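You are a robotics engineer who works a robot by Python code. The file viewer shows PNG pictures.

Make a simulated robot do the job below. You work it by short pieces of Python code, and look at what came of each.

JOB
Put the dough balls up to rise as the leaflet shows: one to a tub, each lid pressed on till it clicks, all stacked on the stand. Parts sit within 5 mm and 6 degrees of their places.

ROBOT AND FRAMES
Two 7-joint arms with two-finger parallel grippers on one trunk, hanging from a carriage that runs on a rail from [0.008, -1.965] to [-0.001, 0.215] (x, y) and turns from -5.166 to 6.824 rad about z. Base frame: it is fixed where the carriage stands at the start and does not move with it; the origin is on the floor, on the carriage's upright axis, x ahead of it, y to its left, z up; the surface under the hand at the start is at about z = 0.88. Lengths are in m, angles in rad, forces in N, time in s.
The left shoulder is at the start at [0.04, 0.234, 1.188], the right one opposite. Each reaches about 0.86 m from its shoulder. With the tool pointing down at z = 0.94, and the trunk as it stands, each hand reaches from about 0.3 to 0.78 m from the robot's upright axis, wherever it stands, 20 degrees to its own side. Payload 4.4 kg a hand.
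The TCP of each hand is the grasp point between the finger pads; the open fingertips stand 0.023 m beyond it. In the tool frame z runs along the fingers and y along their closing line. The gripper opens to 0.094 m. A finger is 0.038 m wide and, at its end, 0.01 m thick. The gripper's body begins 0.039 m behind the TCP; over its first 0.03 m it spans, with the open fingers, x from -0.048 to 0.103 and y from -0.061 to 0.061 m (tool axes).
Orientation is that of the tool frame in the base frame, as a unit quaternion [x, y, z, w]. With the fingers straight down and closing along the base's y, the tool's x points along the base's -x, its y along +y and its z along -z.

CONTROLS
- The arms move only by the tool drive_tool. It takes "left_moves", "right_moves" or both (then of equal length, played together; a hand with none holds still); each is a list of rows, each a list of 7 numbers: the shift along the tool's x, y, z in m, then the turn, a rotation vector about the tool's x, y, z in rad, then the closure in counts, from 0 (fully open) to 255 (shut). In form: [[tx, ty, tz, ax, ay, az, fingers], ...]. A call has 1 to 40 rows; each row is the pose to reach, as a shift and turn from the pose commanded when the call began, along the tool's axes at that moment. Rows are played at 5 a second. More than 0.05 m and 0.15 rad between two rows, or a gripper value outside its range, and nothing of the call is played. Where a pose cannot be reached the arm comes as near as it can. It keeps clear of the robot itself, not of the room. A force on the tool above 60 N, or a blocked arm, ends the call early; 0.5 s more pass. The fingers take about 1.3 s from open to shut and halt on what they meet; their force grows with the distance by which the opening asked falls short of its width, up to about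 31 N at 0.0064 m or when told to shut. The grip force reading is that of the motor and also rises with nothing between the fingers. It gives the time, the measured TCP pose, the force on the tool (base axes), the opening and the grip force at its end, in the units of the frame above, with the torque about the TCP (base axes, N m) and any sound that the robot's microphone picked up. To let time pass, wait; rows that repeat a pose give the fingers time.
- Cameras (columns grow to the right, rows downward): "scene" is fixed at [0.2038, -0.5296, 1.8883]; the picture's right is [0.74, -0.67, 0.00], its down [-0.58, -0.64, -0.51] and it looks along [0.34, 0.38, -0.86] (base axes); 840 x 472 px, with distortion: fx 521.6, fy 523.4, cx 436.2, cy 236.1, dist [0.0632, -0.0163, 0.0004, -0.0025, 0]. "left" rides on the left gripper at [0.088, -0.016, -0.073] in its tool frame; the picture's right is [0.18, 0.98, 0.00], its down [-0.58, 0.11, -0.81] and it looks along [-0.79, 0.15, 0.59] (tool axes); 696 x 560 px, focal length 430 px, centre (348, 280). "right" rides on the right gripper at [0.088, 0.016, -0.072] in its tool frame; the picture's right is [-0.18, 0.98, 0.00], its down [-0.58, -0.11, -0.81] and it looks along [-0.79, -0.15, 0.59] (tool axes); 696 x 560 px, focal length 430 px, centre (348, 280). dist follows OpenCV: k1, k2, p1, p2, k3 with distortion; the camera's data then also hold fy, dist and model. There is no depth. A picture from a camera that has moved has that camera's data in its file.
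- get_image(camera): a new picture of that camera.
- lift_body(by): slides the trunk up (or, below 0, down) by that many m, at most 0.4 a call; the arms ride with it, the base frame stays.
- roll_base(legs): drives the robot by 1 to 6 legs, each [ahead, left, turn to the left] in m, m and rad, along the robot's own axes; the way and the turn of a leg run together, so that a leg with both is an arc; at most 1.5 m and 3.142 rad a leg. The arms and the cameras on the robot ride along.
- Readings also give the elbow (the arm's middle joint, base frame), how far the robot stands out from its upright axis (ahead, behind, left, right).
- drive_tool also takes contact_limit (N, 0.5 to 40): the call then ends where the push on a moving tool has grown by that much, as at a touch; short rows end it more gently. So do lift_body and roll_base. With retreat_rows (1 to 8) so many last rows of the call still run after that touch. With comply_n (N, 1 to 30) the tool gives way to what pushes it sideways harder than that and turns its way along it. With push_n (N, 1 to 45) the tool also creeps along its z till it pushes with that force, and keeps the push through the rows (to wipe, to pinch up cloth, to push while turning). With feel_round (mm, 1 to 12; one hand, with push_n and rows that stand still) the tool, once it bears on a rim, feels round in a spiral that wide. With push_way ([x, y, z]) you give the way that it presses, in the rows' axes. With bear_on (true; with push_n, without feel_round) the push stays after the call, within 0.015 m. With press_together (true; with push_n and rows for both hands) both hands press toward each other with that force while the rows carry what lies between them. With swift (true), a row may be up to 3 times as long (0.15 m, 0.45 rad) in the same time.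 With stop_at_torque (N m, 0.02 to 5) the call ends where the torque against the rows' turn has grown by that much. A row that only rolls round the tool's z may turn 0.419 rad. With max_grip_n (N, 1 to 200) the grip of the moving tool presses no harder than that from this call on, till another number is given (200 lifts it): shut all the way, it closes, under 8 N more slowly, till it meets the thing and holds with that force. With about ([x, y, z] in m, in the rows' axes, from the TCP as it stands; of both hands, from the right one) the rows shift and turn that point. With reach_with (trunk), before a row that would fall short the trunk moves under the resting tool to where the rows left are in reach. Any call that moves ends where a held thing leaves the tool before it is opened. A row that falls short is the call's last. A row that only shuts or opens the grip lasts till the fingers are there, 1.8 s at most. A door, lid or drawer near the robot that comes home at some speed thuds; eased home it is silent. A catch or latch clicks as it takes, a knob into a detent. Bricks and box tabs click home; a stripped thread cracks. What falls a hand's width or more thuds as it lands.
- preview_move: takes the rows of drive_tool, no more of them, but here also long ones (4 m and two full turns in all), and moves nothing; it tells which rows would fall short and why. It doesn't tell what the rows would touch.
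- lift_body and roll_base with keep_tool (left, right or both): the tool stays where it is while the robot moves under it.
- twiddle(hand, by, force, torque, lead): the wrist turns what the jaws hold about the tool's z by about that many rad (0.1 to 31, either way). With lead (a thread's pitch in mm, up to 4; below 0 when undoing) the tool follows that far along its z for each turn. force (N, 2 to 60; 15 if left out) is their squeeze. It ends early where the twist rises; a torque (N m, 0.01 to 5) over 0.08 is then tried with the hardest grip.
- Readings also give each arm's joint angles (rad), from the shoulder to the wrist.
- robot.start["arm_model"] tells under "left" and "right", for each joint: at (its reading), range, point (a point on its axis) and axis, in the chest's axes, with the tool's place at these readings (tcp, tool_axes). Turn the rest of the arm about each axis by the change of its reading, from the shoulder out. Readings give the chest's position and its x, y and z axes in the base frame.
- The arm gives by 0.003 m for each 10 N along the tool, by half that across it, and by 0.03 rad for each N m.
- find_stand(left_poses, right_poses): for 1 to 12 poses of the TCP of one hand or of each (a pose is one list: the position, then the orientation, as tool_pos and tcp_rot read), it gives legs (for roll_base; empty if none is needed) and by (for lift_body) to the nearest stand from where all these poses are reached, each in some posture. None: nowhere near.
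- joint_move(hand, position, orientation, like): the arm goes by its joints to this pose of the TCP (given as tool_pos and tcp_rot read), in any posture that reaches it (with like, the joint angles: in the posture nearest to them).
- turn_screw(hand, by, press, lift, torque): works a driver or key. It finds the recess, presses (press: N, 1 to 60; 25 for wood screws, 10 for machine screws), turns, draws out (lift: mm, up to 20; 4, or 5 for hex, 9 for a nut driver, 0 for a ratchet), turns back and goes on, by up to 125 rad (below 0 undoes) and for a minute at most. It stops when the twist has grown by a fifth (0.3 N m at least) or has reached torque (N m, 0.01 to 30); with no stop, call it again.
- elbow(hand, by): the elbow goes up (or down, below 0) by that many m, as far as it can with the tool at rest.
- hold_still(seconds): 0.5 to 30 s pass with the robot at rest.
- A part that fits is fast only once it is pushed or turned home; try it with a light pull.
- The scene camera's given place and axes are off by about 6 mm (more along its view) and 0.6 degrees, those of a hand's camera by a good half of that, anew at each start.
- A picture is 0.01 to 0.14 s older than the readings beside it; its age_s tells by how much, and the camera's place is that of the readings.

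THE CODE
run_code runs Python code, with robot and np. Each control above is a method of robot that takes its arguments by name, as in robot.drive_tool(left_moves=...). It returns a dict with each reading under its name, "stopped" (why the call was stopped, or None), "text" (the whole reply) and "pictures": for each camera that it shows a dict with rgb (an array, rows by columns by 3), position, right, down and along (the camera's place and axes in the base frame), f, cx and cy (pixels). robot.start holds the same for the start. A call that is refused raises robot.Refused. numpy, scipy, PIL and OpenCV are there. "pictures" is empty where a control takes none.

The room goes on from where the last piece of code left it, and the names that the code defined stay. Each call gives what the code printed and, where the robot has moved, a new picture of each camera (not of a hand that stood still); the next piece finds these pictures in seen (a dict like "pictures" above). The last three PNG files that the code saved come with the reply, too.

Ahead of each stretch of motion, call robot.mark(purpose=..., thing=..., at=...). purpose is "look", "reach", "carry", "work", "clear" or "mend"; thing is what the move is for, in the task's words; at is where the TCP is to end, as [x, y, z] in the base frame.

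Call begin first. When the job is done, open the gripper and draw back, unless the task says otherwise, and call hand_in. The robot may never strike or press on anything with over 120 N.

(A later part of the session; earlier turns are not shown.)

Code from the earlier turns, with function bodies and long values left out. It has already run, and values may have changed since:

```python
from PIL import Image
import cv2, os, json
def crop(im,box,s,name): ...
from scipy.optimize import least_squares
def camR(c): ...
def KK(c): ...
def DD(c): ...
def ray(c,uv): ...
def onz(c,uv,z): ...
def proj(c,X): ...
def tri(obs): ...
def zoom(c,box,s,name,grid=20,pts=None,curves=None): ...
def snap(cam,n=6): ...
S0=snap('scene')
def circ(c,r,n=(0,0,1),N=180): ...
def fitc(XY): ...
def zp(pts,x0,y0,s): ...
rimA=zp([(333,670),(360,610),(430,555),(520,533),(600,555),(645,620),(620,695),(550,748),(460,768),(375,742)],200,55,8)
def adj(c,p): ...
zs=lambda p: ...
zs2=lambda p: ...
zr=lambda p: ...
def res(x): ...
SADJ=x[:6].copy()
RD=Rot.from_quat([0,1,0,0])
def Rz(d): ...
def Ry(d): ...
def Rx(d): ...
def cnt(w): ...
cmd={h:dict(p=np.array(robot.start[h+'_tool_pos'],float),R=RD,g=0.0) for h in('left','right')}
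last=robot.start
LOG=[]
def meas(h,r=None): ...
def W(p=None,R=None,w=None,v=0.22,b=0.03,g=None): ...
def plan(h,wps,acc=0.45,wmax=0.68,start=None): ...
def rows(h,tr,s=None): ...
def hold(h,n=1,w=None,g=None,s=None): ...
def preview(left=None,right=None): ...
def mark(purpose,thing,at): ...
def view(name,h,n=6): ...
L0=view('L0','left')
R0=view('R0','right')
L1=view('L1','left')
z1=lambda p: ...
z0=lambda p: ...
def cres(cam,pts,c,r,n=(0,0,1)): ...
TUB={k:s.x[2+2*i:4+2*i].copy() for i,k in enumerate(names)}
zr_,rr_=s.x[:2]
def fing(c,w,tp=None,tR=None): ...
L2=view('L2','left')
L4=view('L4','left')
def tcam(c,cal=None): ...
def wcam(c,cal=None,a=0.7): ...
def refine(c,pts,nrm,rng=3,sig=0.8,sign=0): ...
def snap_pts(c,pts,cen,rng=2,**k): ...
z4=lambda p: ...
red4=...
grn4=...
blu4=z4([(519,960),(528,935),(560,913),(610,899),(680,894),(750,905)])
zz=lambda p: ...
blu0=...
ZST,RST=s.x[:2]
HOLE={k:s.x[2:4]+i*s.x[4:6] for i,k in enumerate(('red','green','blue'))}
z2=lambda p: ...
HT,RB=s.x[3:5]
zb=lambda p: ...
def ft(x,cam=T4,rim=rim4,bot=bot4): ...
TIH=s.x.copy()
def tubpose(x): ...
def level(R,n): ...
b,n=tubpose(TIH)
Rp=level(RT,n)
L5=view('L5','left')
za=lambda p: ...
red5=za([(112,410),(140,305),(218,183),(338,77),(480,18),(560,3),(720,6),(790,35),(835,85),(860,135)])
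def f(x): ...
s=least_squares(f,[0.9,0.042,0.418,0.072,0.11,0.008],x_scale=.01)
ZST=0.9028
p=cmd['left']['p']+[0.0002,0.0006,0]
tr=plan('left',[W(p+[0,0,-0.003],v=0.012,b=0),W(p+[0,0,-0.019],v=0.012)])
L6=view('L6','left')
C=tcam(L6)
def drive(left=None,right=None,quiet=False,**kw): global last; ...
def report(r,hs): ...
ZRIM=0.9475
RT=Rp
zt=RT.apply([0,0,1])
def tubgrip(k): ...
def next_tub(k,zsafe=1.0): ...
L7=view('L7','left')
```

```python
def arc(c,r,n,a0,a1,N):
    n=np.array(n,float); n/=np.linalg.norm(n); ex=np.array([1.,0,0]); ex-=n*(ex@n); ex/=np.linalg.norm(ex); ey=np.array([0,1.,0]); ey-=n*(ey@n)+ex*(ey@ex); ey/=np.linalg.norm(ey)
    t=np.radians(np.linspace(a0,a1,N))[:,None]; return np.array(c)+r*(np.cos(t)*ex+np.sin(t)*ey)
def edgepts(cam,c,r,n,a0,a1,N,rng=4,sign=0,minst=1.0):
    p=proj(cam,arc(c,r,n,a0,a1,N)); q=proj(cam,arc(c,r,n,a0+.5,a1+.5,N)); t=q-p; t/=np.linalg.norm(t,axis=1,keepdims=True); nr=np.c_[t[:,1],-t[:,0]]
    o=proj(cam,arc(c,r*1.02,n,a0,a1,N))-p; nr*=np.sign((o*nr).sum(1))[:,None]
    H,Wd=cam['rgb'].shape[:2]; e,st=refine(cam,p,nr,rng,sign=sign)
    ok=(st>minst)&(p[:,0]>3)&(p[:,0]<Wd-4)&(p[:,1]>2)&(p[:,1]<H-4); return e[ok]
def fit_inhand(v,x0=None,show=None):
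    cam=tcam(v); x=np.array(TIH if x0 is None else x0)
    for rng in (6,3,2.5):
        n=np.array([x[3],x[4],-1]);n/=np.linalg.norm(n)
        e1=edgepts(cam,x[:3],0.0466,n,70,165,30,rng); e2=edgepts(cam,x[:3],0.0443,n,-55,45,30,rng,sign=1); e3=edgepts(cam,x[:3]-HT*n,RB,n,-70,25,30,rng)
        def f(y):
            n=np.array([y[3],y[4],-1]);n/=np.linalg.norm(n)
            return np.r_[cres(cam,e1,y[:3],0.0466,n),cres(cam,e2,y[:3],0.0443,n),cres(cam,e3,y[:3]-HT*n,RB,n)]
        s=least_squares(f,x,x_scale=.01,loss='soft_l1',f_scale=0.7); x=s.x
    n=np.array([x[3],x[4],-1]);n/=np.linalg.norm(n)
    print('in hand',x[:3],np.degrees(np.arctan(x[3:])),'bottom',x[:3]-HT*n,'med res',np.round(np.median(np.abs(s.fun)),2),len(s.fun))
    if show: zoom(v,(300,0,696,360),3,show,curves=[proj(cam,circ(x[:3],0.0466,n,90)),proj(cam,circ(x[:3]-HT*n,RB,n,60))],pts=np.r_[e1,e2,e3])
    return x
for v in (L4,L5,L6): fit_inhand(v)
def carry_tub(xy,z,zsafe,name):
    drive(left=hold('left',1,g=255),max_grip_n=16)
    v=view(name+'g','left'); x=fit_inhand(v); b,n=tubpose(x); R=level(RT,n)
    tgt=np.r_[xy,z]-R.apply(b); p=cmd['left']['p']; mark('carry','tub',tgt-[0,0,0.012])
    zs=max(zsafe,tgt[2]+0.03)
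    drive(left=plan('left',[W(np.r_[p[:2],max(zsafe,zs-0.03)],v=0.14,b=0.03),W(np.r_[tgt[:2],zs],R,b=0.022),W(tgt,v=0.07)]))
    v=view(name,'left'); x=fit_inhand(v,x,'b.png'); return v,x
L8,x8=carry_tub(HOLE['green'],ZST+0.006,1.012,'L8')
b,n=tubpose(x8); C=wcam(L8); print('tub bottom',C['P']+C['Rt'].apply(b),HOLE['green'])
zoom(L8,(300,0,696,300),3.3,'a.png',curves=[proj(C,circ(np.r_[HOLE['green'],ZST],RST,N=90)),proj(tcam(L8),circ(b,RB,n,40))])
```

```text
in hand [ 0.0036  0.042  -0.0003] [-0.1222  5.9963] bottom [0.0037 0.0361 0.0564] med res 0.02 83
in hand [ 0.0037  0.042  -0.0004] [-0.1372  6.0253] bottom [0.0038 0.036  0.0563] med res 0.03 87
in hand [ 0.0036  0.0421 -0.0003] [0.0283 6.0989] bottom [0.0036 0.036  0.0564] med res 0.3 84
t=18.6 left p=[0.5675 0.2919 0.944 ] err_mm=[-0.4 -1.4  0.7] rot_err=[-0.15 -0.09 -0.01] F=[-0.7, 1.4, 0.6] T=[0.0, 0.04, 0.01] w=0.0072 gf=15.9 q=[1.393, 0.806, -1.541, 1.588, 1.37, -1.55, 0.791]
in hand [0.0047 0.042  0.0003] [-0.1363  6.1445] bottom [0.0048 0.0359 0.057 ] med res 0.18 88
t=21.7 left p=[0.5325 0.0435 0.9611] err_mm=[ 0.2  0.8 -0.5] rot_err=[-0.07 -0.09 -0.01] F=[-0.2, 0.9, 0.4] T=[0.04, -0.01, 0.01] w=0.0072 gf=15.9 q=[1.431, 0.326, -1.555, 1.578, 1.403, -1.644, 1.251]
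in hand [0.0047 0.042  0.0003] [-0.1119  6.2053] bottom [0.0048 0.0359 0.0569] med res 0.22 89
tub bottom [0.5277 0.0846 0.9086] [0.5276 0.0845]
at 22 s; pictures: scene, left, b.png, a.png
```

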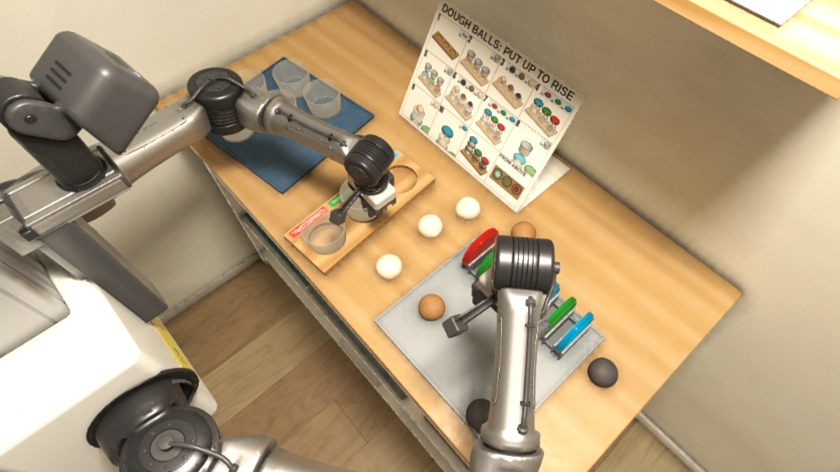

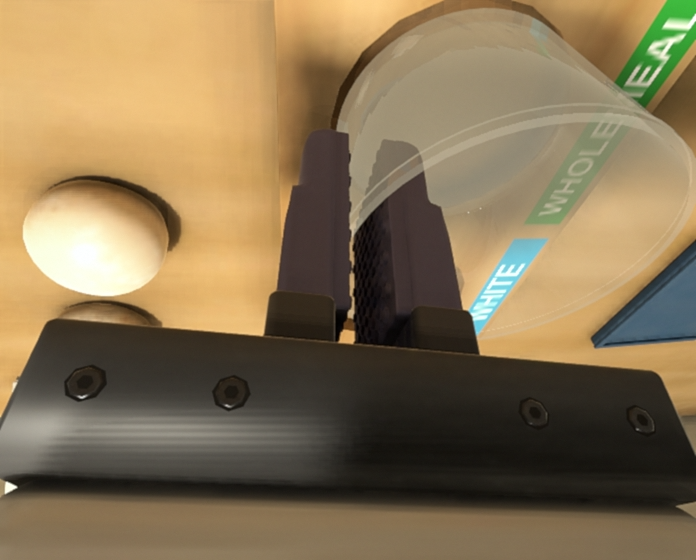

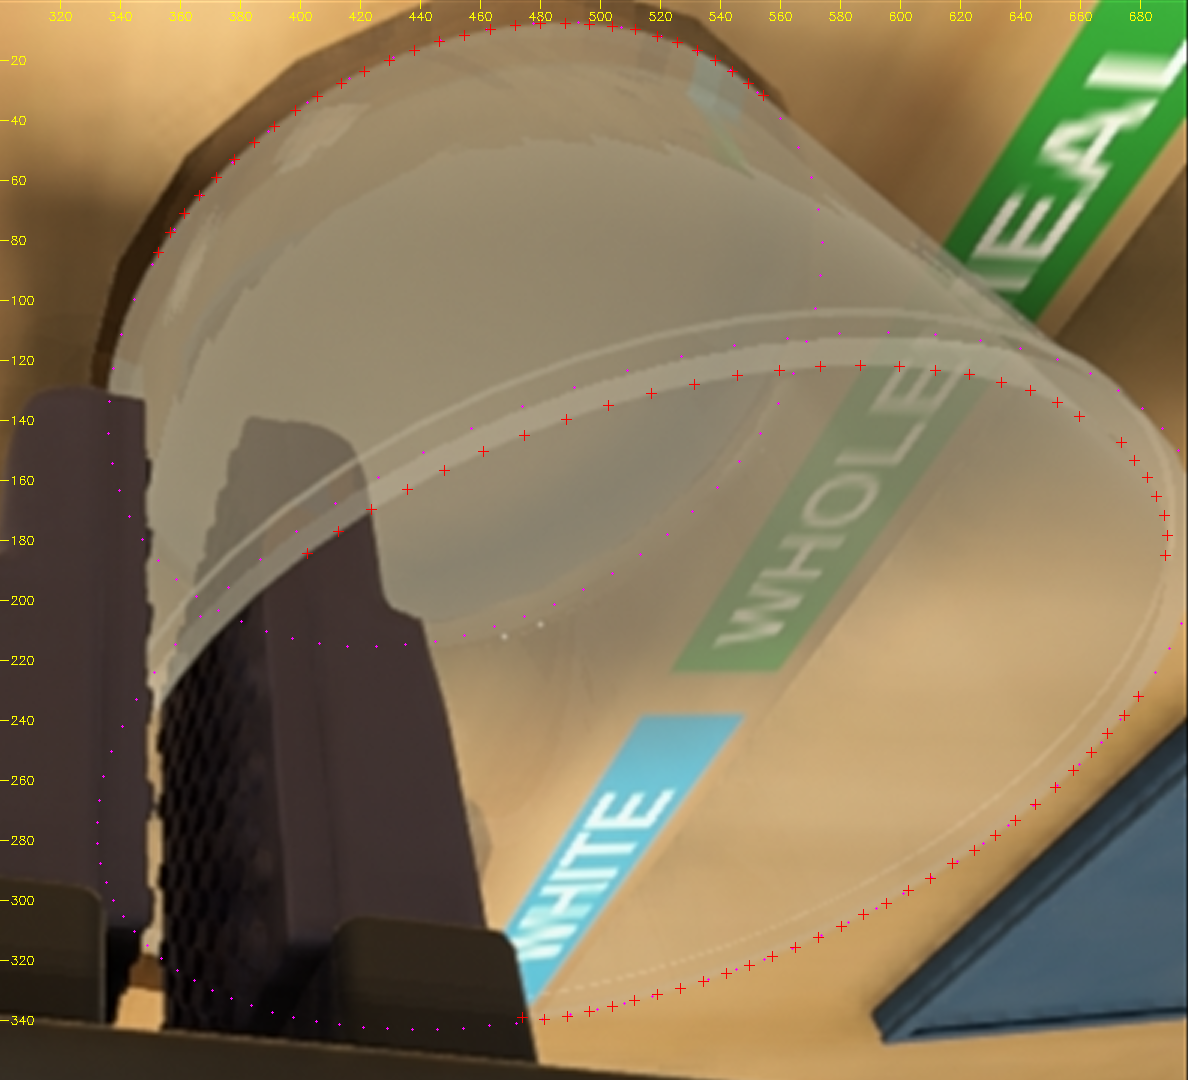

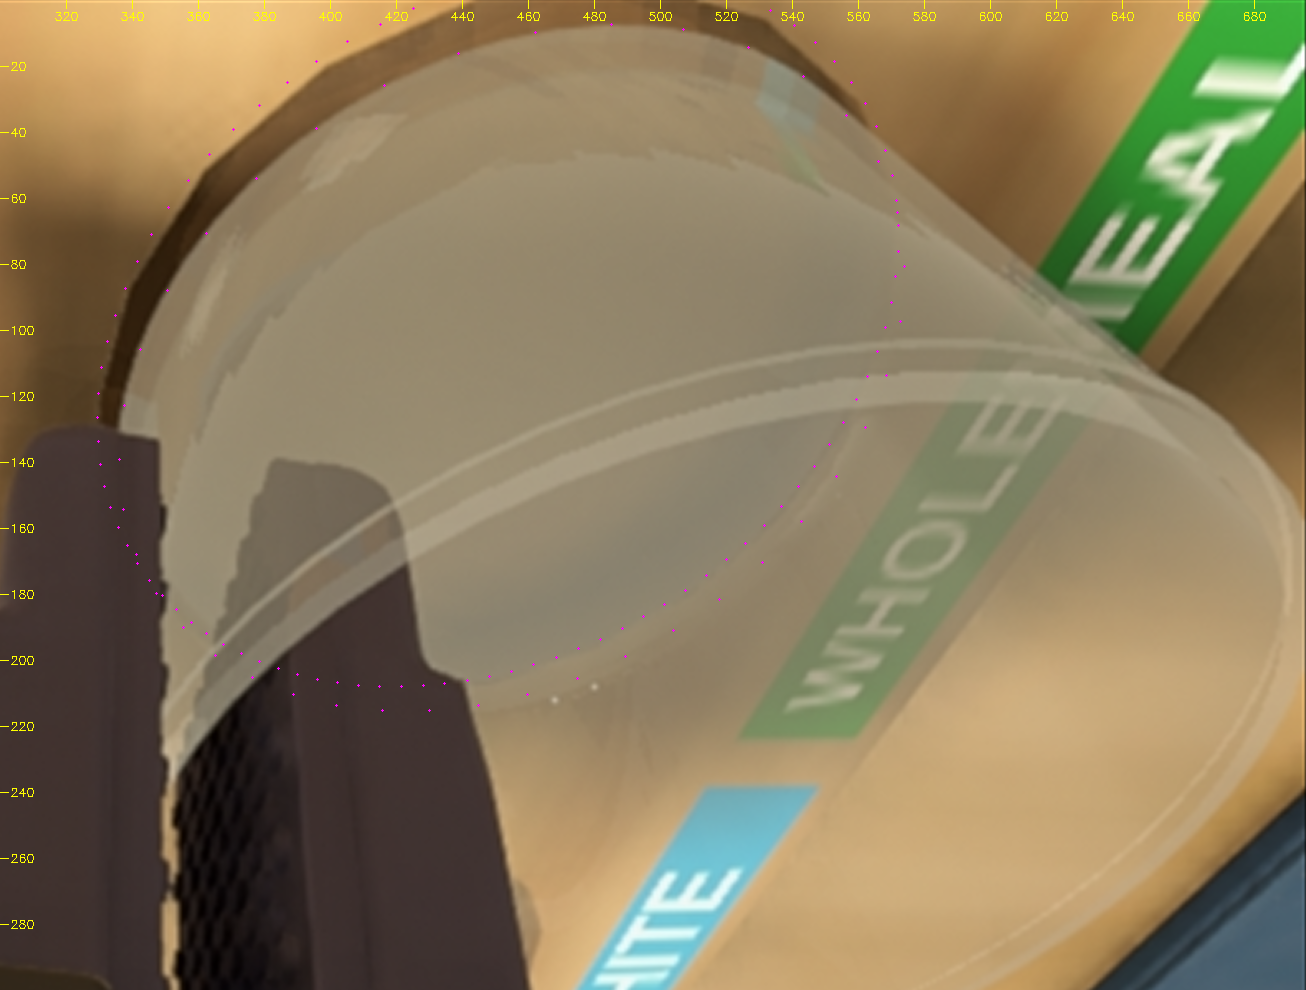

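```python
def lower(dxy=(0,0),d=0.019,lim=3):
    p=cmd['left']['p']+np.r_[dxy,0]
    return drive(left=plan('left',[W(p+[0,0,-0.003],v=0.012,b=0),W(p+[0,0,-d],v=0.012)]),contact_limit=lim)
lower((0.0003,0.0004))
L9=view('L9','left'); bz=(L9['cp']+L9['tR'].apply(b)); print('bottom',bz)
assert bz[2]<0.897
next_tub('C')
L10,x10=carry_tub(HOLE['blue']+[0.0002,0.0003],ZST+0.006,1.012,'L10')
b,n=tubpose(x10); C=wcam(L10); print('tub bottom',C['P']+C['Rt'].apply(b),HOLE['blue'])
zoom(L10,(300,0,696,300),3.3,'a.png',curves=[proj(C,circ(np.r_[HOLE['blue'],ZST],RST,N=90)),proj(tcam(L10),circ(b,RB,n,40))])
os.remove('b.png')
```

```text
t=24.1 left p=[0.5326 0.0429 0.9463] err_mm=[ 0.  -0.2  0. ] rot_err=[-0.07 -0.09 -0.01] F=[0.2, 0.0, 0.7] T=[0.01, 0.0, 0.03] w=0.0072 gf=15.9 q=[1.407, 0.323, -1.564, 1.566, 1.381, -1.625, 1.246]
   >> stopped in row 9 (left hand): the force on the tool changed by as much as was asked; the commanded pose now lies on the row's line, as far along as the tool got
bottom [0.528  0.0847 0.8935]
t=28.4 left p=[0.656  0.3627 0.9438] err_mm=[0.9 0.1 0.5] rot_err=[-0.15 -0.09 -0.01] F=[-0.1, 0.4, 0.1] T=[0.03, -0.02, 0.02] w=0.0283 gf=0.0 q=[1.419, 0.682, -1.531, 1.094, 1.393, -1.508, 0.421]
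t=30.0 left p=[0.6561 0.3626 0.9439] err_mm=[1.  0.  0.6] rot_err=[-0.15 -0.09 -0.01] F=[-0.2, 0.8, -0.1] T=[0.02, 0.0, -0.02] w=0.007 gf=20.9 q=[1.419, 0.682, -1.531, 1.093, 1.393, -1.508, 0.421]
in hand [ 0.0047  0.042  -0.0001] [-0.1389  6.0958] bottom [0.0048 0.0359 0.0566] med res 0.05 87
t=33.5 left p=[0.643  0.0503 0.9625] err_mm=[-0.6 -1.7  1.3] rot_err=[-0.02 -0.09 -0.01] F=[0.3, -0.4, -0.1] T=[0.0, 0.01, 0.0] w=0.0069 gf=20.9 q=[1.445, 0.161, -1.536, 1.037, 1.388, -1.602, 0.878]
in hand [ 0.0047  0.0421 -0.0001] [-0.1124  6.1987] bottom [0.0048 0.0359 0.0565] med res 0.24 88
tub bottom [0.6388 0.0932 0.9092] [0.6387 0.0934]
at 33 s; pictures: scene, left, a.png
```

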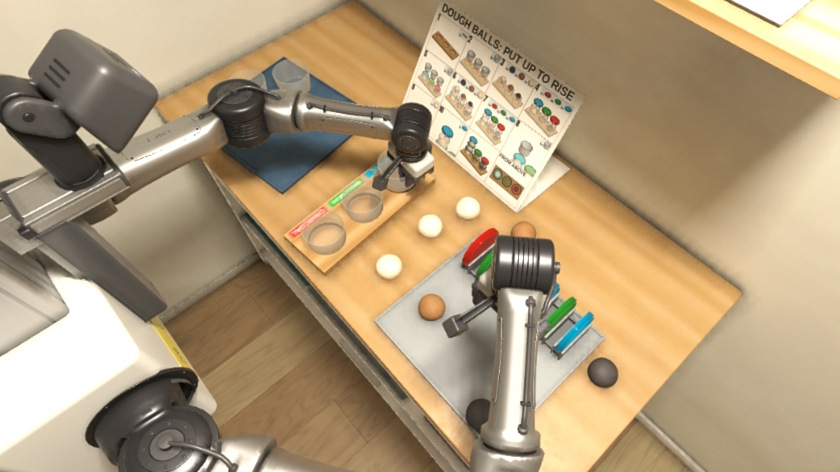

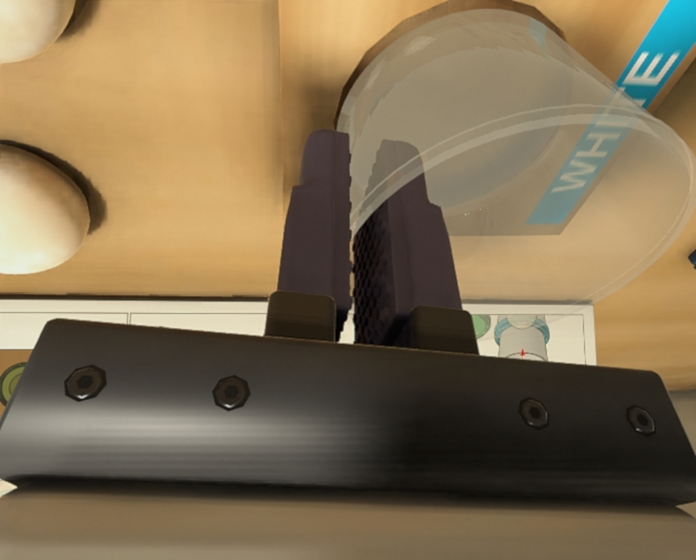

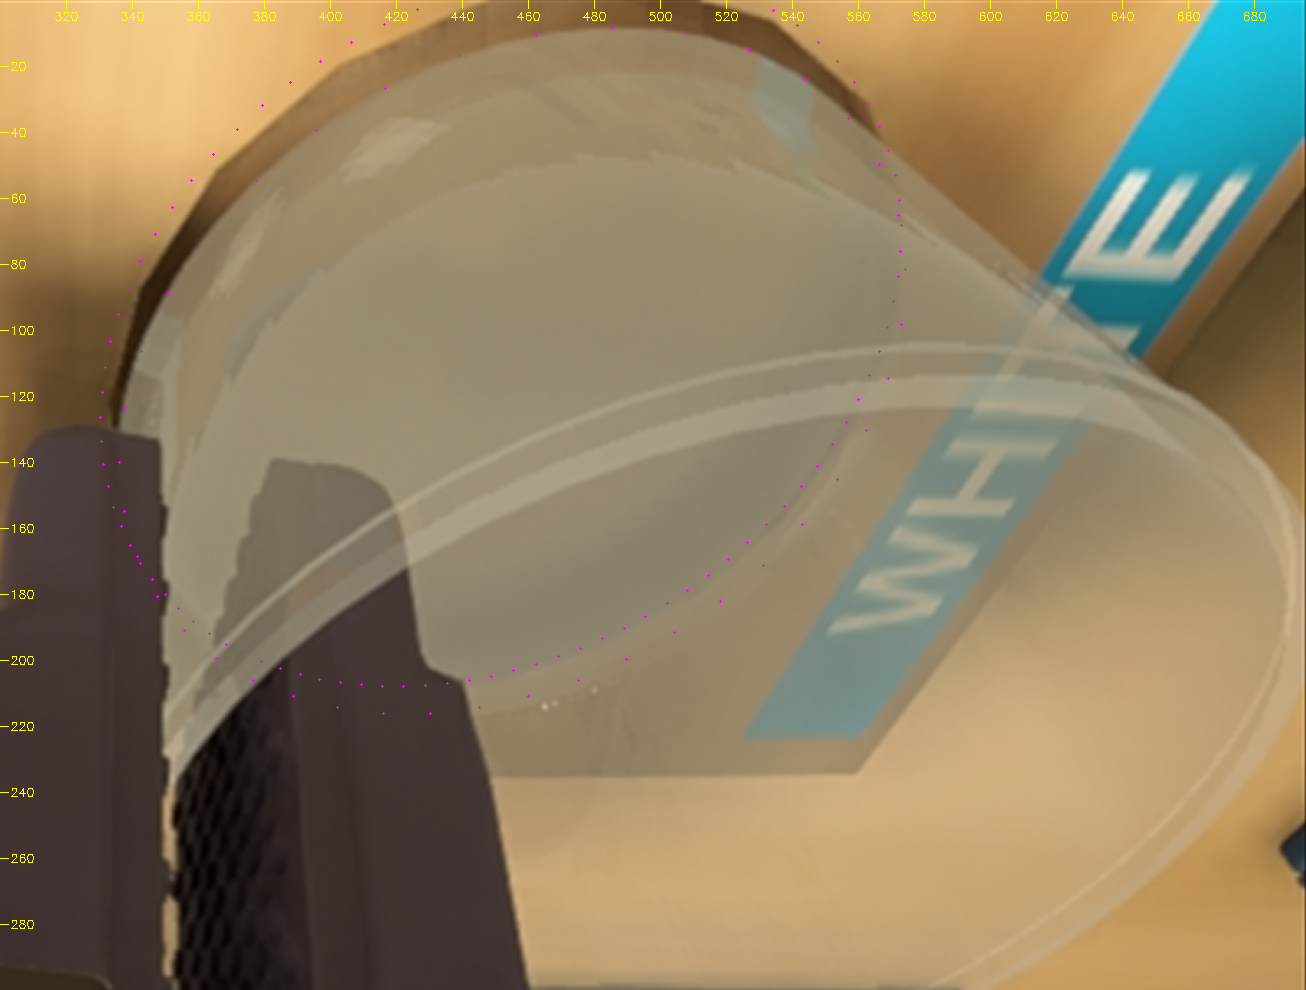

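```python
lower((0.0002,0.0009))
L11=view('L11','left'); bz=(L11['cp']+L11['tR'].apply(b)); print('bottom',bz)
zoom(L8,(0,150,220,330),4,'a.png')
zoom(L5,(0,110,220,290),4,'b.png')
zoom(L10,(0,0,220,290),3.5,'c.png')
```

```text
t=35.9 left p=[0.645  0.0518 0.9451] err_mm=[ 1.2 -1.1 -0. ] rot_err=[-0.02 -0.09 -0.01] F=[-0.9, -0.7, 0.8] T=[0.01, 0.0, 0.04] w=0.0069 gf=21.3 q=[1.421, 0.159, -1.538, 1.023, 1.37, -1.581, 0.869]
   >> stopped in row 9 (left hand): the force on the tool changed by as much as was asked; the commanded pose now lies on the row's line, as far along as the tool got
bottom [0.6392 0.0946 0.8927]
at 36 s; pictures: scene, left, a.png, b.png, c.png
```

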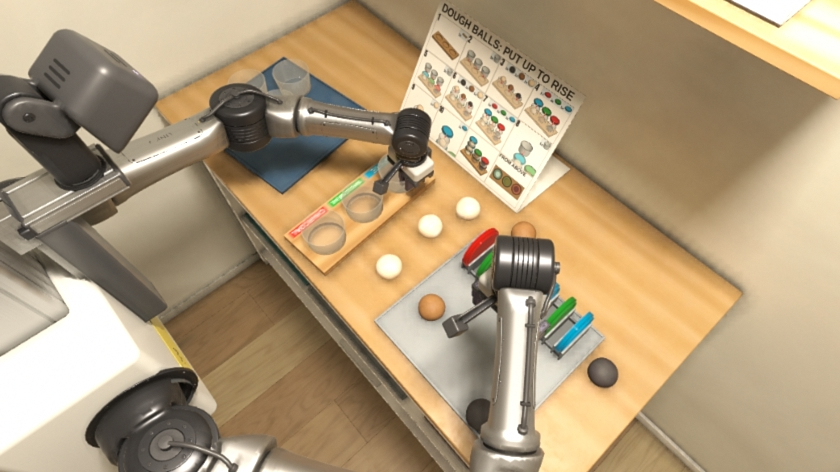

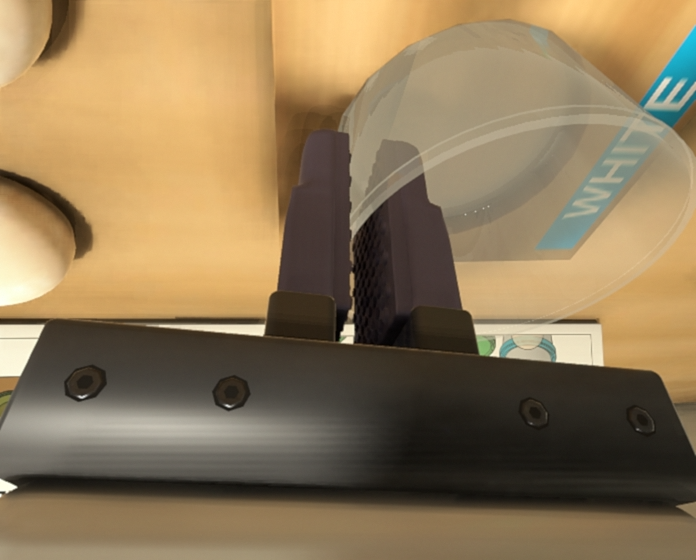

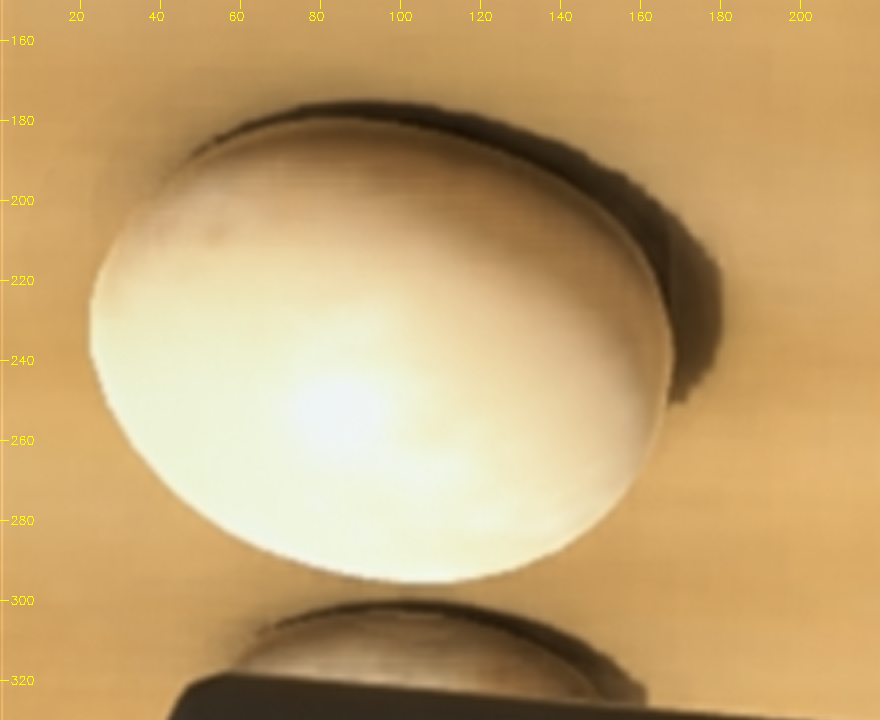

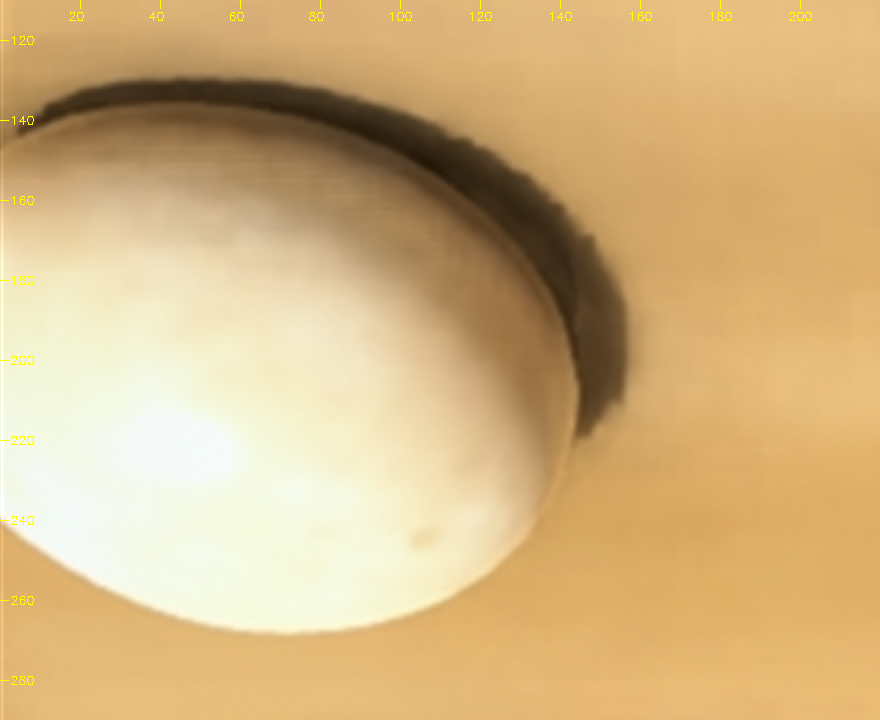

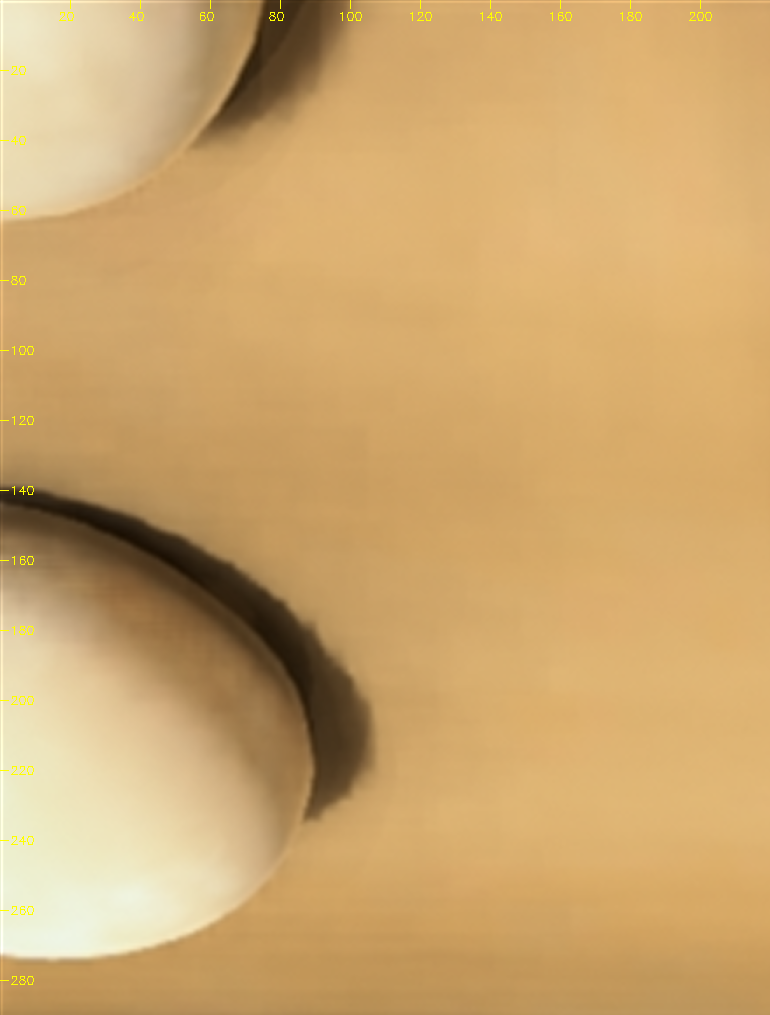

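```python
def eres(cam,pts,c,a,h):
    s=np.array([1/a,1/a,1/h]); o=(np.array(cam['position'])-c)*s
    def g(p):
        d=ray(cam,p)*s; d/=np.linalg.norm(d,axis=1,keepdims=True); return np.linalg.norm(np.cross(o,d),axis=1)-1
    e=g(pts); return e/np.hypot(g(pts+[.5,0])-g(pts-[.5,0]),g(pts+[0,.5])-g(pts-[0,.5]))
w2a=zp([(89,325),(110,245),(190,160),(270,125),(350,118),(470,138),(580,192),(650,268),(674,355),(660,435),(610,510),(520,568),(425,583),(300,563),(190,508),(115,415)],0,150,4)
w2b=zp([(262,15),(240,80),(192,148),(120,197),(20,221)],0,0,3.5)
w1a=zp([(10,143),(90,110),(180,101),(300,118),(420,167),(520,247),(570,335),(580,395),(555,485),(500,563),(400,618),(285,634),(150,610),(30,545)],0,110,4)
w3a=zp([(10,503),(110,530),(210,592),(290,675),(314,765),(298,840),(245,905),(160,946),(50,960)],0,0,3.5)
def f(x):
    z,a,h=x[:3]; c=[np.r_[x[3+2*i:5+2*i],z] for i in range(3)]
    return np.r_[eres(wcam(L5),w1a,c[0],a,h),eres(wcam(L8),w2a,c[1],a,h),eres(wcam(L10),w2b,c[1],a,h),eres(wcam(L10),w3a,c[2],a,h)]
s=least_squares(f,[0.9,0.028,0.022,0.47,-0.08,0.6,-0.06,0.7,-0.08],x_scale=.01); print(s.x,np.round(s.fun,1))
ZB,AB,HB=s.x[:3]; BALL={f'w{i+1}':np.r_[s.x[3+2*i:5+2*i],ZB] for i in range(3)}
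zs_=lambda p:zp(p,275,135,7); zc_=lambda p:zp(p,200,55,8)
hs={'red':zs_([(227,735),(245,670),(300,622),(370,607),(440,622),(485,665),(496,715),(475,775),(420,820),(350,836),(280,820),(240,785)]),
    'green':zs_([(494,515),(512,455),(565,413),(635,400),(700,415),(742,455),(753,500),(735,555),(680,598),(615,613)]),
    'blue':zs_([(744,305),(762,255),(812,217),(875,207),(940,222),(980,258),(993,300),(975,355),(925,393)])}
bs={'w1':zs_([(703,915),(730,855),(797,828),(860,853),(886,912),(860,977),(795,1005),(730,980)]),'w2':zs_([(999,632),(1022,575),(1086,550),(1146,575),(1170,632),(1148,690),(1088,715),(1025,692)])}
tr_={'A':rimA,'F':zc_([(82,490),(110,425),(180,375),(260,357),(340,372),(395,430),(375,510),(300,562),(210,580),(120,552)]),'B':zc_([(720,590),(760,640),(840,663),(920,650),(995,605),(1024,540)])}
def f(p):
    S=adj(S0,p)
    return np.concatenate([cres(S,hs[k],np.r_[HOLE[k],ZST],0.042) for k in hs]+[eres(S,bs[k],BALL[k],AB,HB) for k in bs]+[cres(S,tr_[k],np.r_[TUB[k],ZRIM],0.046) for k in tr_]+[proj(S,BALL['w3'])-[467.7,208]]+[p[:3]/0.006*0.5,p[3:]/0.008*0.5])
s=least_squares(f,SADJ,x_scale=.01); SADJ=s.x; print(SADJ,np.sqrt(np.mean(s.fun**2))); S=adj(S0,SADJ)
for k,uv,z in (('b1',(431.3,306.7),ZB+0.004),('b2',(523.2,233.3),ZB),('d1',(602.4,372.1),ZB),('d2',(481,414),ZB+0.004)): BALL[k]=onz(S,uv,z)
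print(BALL)
print('leaflet',onz(S,[(399.5,113.5),(517,211.5)],0.885),'table',onz(S,[(741,292),(355,0),(158,108),(466,466)],0.885))
print('grey tray',onz(S,[(375.5,321.5),(604.5,337)],0.888))
print('d1 in right cam',proj(wcam(R0),BALL['d1']))
```

```text
[ 0.8946  0.0286  0.0239  0.4753 -0.067   0.609  -0.0497  0.7049 -0.0718] [ 0.4  0.4 -0.3 -0.8 -0.3  1.1  1.2  0.7 -1.5 -0.4  0.3  0.7  0.7  0.1  0.5 -0.1 -0.2  0.2 -0.6 -1.  -0.   0.5 -0.7 -1.6 -1.1  0.5  0.2 -0.3  0.2 -0.5  0.9
  0.6  0.4 -0.  -1.3  0.3  0.3 -1.   0.6 -0.1 -0.1  0.3 -0.  -0.1]
[-0.0013 -0.0004 -0.0012  0.0118 -0.0013 -0.0032] 0.3428907118006992
{'w1': array([ 0.4753, -0.067 ,  0.8946]), 'w2': array([ 0.609 , -0.0497,  0.8946]), 'w3': array([ 0.7049, -0.0718,  0.8946]), 'b1': array([ 0.4787, -0.2   ,  0.8986]), 'b2': array([ 0.7486, -0.2055,  0.8946]), 'd1': array([ 0.6322, -0.5173,  0.8946]), 'd2': array([ 0.4057, -0.4177,  0.8986])}
leaflet [[ 0.7838  0.2645  0.885 ]
 [ 0.7865 -0.1526  0.885 ]] table [[ 0.9803 -0.601   0.885 ]
 [ 0.9837  0.7092  0.885 ]
 [ 0.3332  0.6942  0.885 ]
 [ 0.3276 -0.4603  0.885 ]]
grey tray [[ 0.3764 -0.144   0.888 ]
 [ 0.6938 -0.4762  0.888 ]]
d1 in right cam [209.2164 163.6347]
at 36 s; pictures: none, as the robot has not moved
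```

```python
zoom(L11,(560,220,696,370),6,'a.png',grid=10)
zoom(L8,(560,220,696,370),6,'b.png',grid=10)
zoom(L4,(0,220,140,400),6,'c.png',grid=10)
print(tri([(wcam(L0),(458,209)),(wcam(L10),(592,301.5)),(wcam(L11),(601.5,323))]))
print(tri([(wcam(L0),(505,184)),(wcam(L1),(223,310)),(wcam(L8),(594.5,347))]))
```

```text
(array([0.7816, 0.268 , 0.8852]), [array([-0.4254,  0.3956]), array([0.4594, 0.8044]), array([ 0.2914, -1.502 ])])
(array([0.7287, 0.3013, 0.892 ]), [array([-0.1813,  0.1617]), array([-0.0544,  0.1123]), array([ 0.2797, -0.3279])])
at 36 s; pictures: a.png, b.png, c.png
```

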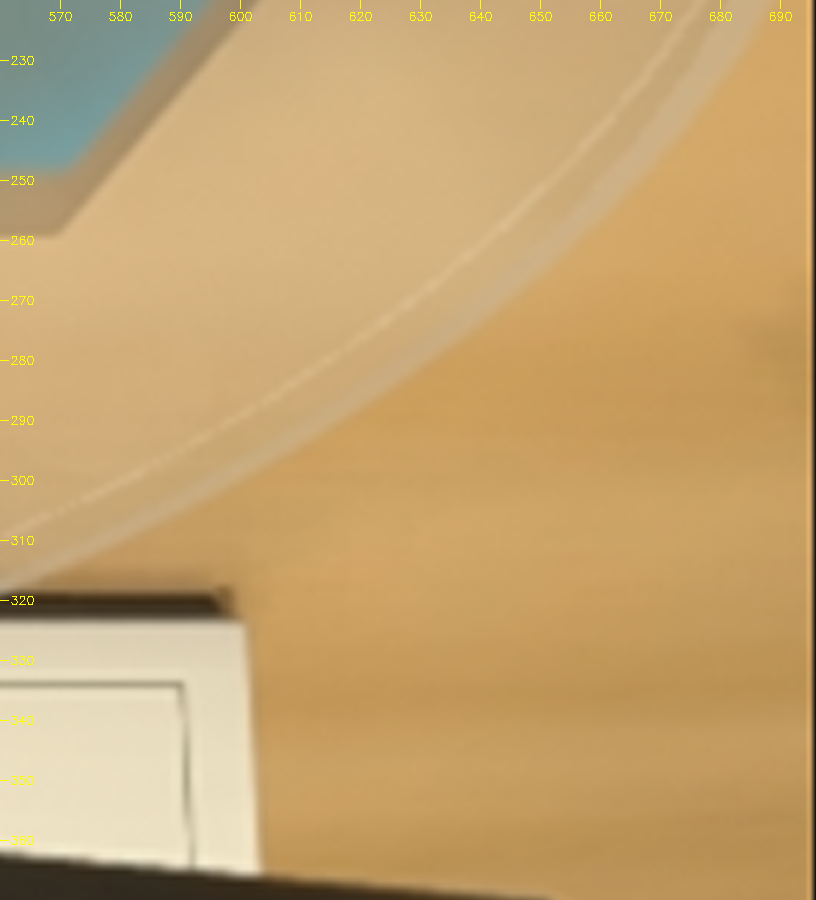

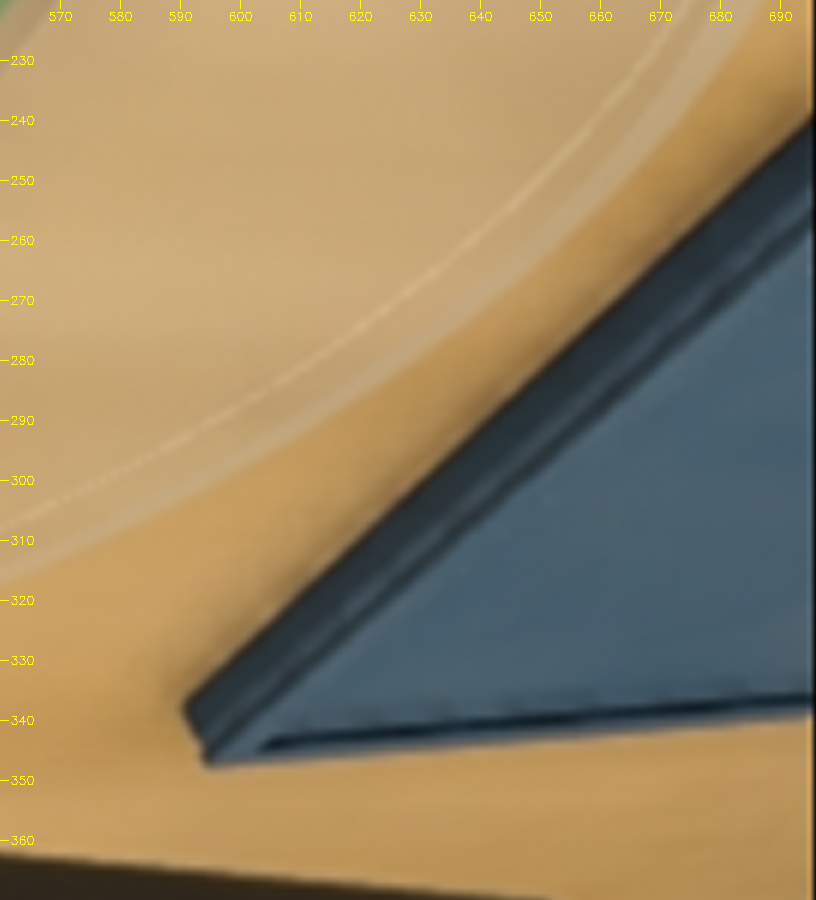

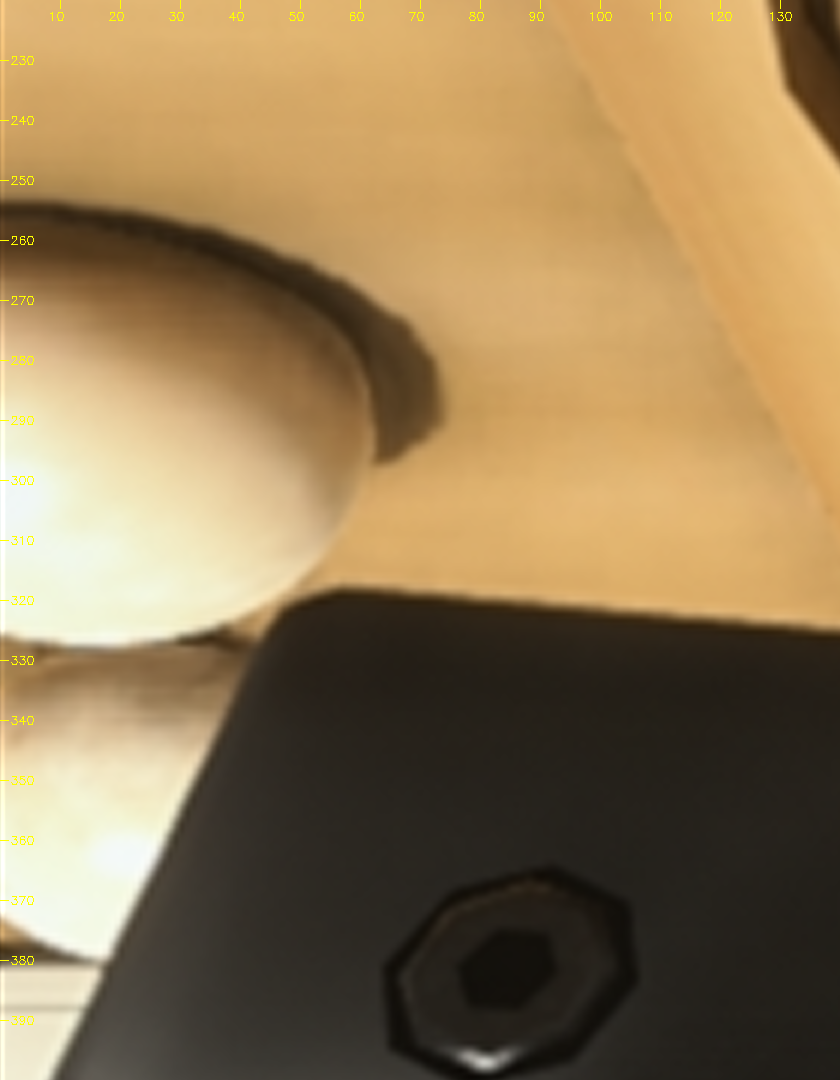

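```python
def ballpts(c,a,hu,hl,pw=2.0):
    th=np.radians(np.linspace(-90,90,61))[:,None]; ph=np.radians(np.arange(0,360,4))[None,:]
    e=np.where(th<0,2/pw,1.0)
    r=a*np.abs(np.cos(th))**e; z=np.sign(th)*np.abs(np.sin(th))**e*np.where(th<0,hl,hu)
    return np.stack([c[0]+r*np.cos(ph),c[1]+r*np.sin(ph),c[2]+z+0*ph],-1).reshape(-1,3)
def fproj(cam,X):
    Y=(X-cam['position'])@camR(cam).T; return np.c_[cam['cx']+cam['f']*Y[:,0]/Y[:,2],cam['cy']+cam['f']*Y[:,1]/Y[:,2]]
from scipy.spatial import ConvexHull
def hres(cam,pts,X):
    E=ConvexHull(fproj(cam,X)).equations; return (pts@E[:,:2].T+E[:,2]).max(1)
w2c=zp([(10,216),(120,226),(240,263),(330,318),(368,380),(374,440),(355,510),(300,580),(210,630),(100,647),(10,637)],0,220,6)
w2d=np.array([(118,3),(127,22),(147,38),(168,44),(186,36),(196,15)],float)
obs=[(L8,w2a,1),(L10,w2b,1),(L4,w2c,1),(L5,w1a,0),(L10,w3a,2)]
def f(x):
    z,a,hu,hl=x[:4]; return np.concatenate([hres(wcam(v),p,ballpts(np.r_[x[4+2*i:6+2*i],z],a,hu,hl)) for v,p,i in obs])
s=least_squares(f,[0.9,0.027,0.024,0.015,0.47,-0.067,0.605,-0.05,0.7,-0.07],x_scale=.01,diff_step=1e-4); print(s.x,np.round(s.fun,1))
for z in (0.895,0.9,0.905):
    q=least_squares(lambda x:f(np.r_[z,x]),s.x[1:],x_scale=.01,diff_step=1e-4); print(z,q.x,q.cost)
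```

```text
[ 0.8928  0.0286  0.0258  0.0214  0.4759 -0.0672  0.6095 -0.0502  0.7054 -0.072 ] [ 0.9 -0.5 -1.  -0.1 -0.4 -0.4  0.4  0.6 -0.6 -0.6 -0.   1.   0.2 -0.6  0.2 -0.1  0.4  0.3  0.6  0.4 -1.1  0.2 -0.7 -0.5  0.7 -0.1 -1.4 -1.5 -0.9 -0.5 -1.
 -1.5  0.2  0.4 -0.1 -0.4  0.1  0.9  0.7  0.2 -1.2  0.1  0.6  0.6  0.5  0.4  0.6  0.7 -0.8  0.1 -0.8  0.2  1.   0.4 -0.1]
0.895 [ 0.0286  0.0236  0.0236  0.4749 -0.0669  0.6086 -0.0496  0.7044 -0.0715] 16.789226875135956
0.9 [ 0.0286  0.0183  0.0282  0.4728 -0.0661  0.6067 -0.0483  0.7023 -0.0705] 62.444297725589564
0.905 [ 0.0286  0.0121  0.0321  0.4707 -0.0652  0.6045 -0.0469  0.7    -0.0693] 155.34913624389233
at 36 s; pictures: none, as the robot has not moved
```

```python
ZT=0.882; AB=0.0286
p=cmd['left']['p'].copy()
WAIT=np.array([0.50,0.27,1.08])
mark('clear','tub',WAIT)
drive(left=hold('left',1,w=0.028),quiet=True)
drive(left=plan('left',[W(p-zt*0.075,v=0.12,b=0.03),W(WAIT,RD,w=0.094)]))
mark('reach','charcoal dough ball',(0.406,-0.418,0.915))
drive(right=plan('right',[W((0.385,-0.42,1.0),w=0.085)]))
R1=view('R1','right'); L12=view('L12','left'); S2=view('S2','scene')
zoom(R1,(150,0,550,300),3,'a.png',curves=[fproj(wcam(R1),ballpts(BALL['d2'],AB,0.024,0.02))[::37]])
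```

```text
t=39.5 left p=[0.5013 0.2703 1.081 ] err_mm=[1.3 0.3 1. ] rot_err=[ 0.11  0.11 -0.23] F=[0.7, 0.6, 1.2] T=[0.03, 0.01, 0.0] w=0.0922 gf=0.0 q=[1.513, 0.918, -1.344, 1.881, 1.593, -1.756, 0.958]
t=41.5 right p=[ 0.3846 -0.4209  0.9999] err_mm=[-0.4 -0.9 -0.1] rot_err=[-0.34 -0.23  0.  ] F=[0.4, 0.7, -0.9] T=[0.0, -0.02, 0.02] w=0.0852 gf=0.0 q=[1.082, 1.443, -1.129, 2.147, 1.492, -1.569, 0.689]
at 42 s; pictures: scene, right, left, a.png
```

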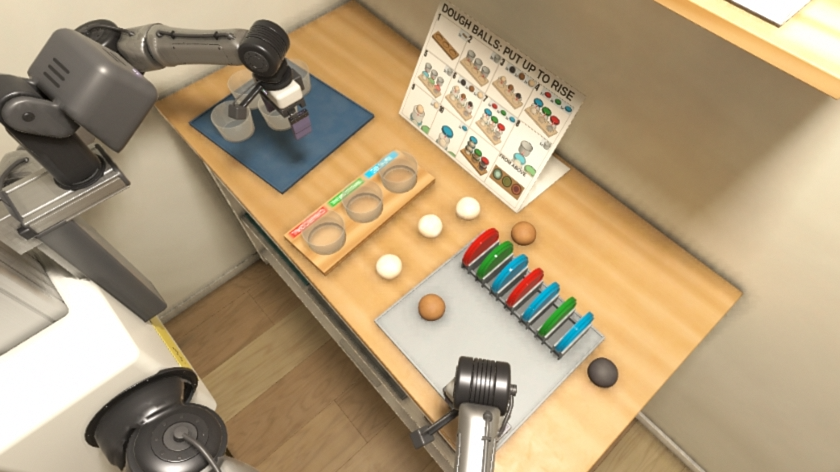

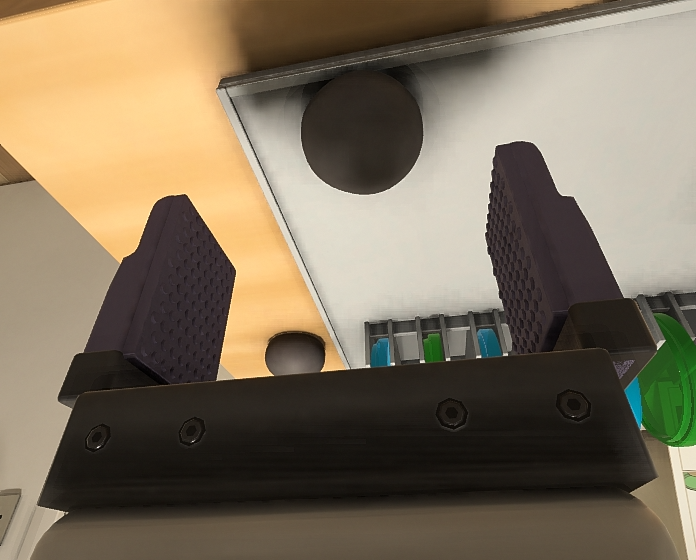

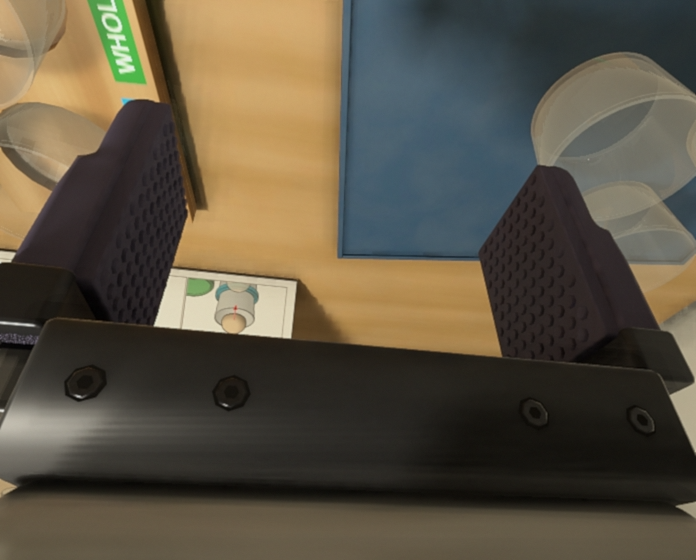

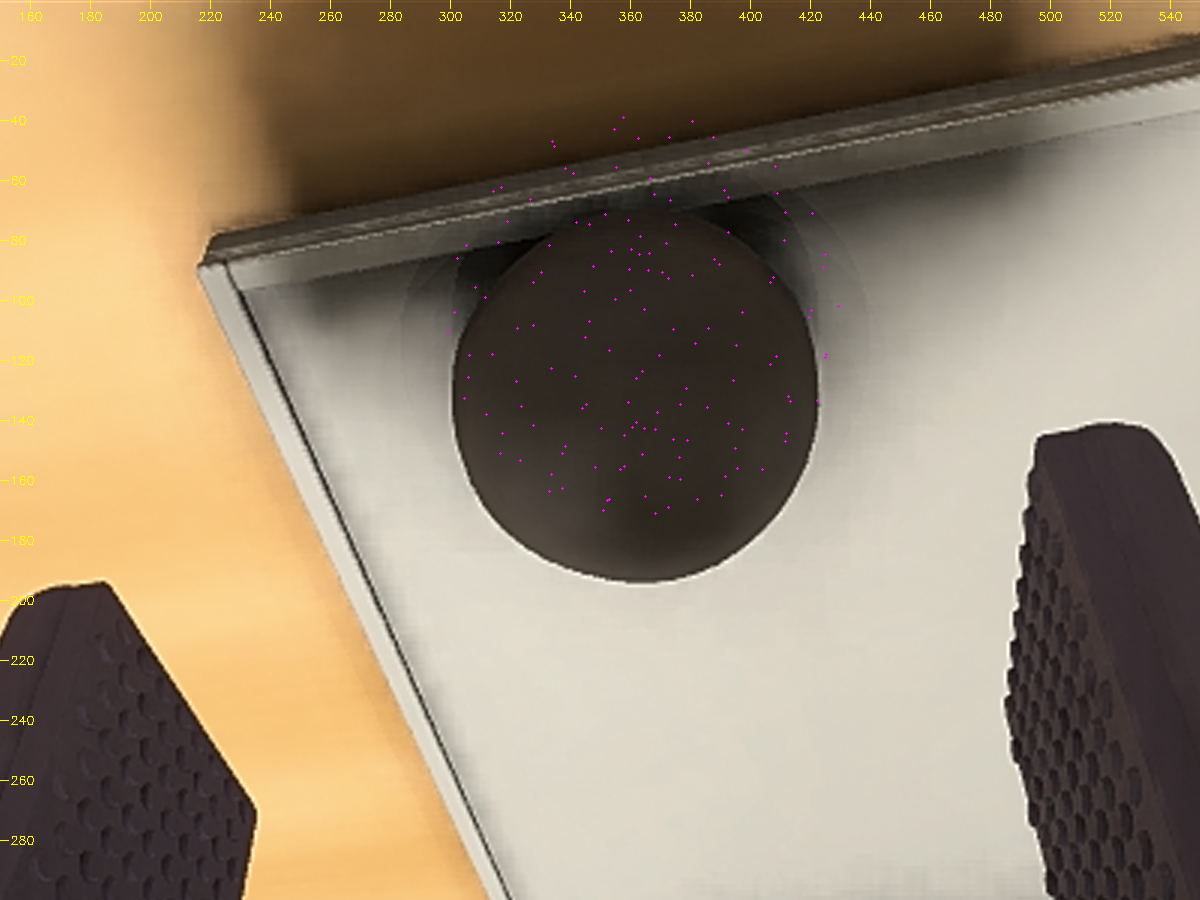

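```python
def gam(c,g=0.55):
    d=dict(c); d['rgb']=(255*(c['rgb']/255.)**g).astype(np.uint8); return d
def montage(items,name,s=8,half=20,cols=4):
    tiles=[]
    for c,(u,v) in items:
        zoom(gam(c),(u-half,v-half,u+half,v+half),s,'_t.png',grid=10); tiles.append(np.array(Image.open('_t.png')))
    os.remove('_t.png')
    while len(tiles)%cols: tiles.append(np.zeros_like(tiles[0]))
    Image.fromarray(np.vstack([np.hstack(tiles[i:i+cols]) for i in range(0,len(tiles),cols)])).save(name)
montage([(L1,(160,110)),(L1,(180,210)),(L1,(540,170)),(L1,(485,250)),(L1,(80,160)),(L1,(610,230)),(L1,(55,325)),(L1,(660,375)),(L1,(85,382)),(L1,(231,392)),(L1,(534,413)),(L1,(641,419))],'a.png')
montage([(R0,(170,205)),(R0,(220,270)),(R0,(515,150)),(R0,(503,230)),(R0,(112,258)),(R0,(592,195)),(R0,(80,395)),(R0,(605,352)),(R0,(97,437)),(R0,(192,431)),(R0,(452,413)),(R0,(573,404))],'b.png')
montage([(L2,(300,130)),(L2,(425,150)),(L2,(240,178)),(L2,(485,210)),(L4,(345,135)),(L4,(385,142)),(L4,(295,185)),(L4,(437,205)),(R1,(183,198)),(R1,(232,270)),(R1,(498,150)),(R1,(572,198))],'c.png')
```

```text
at 42 s; pictures: a.png, b.png, c.png
```

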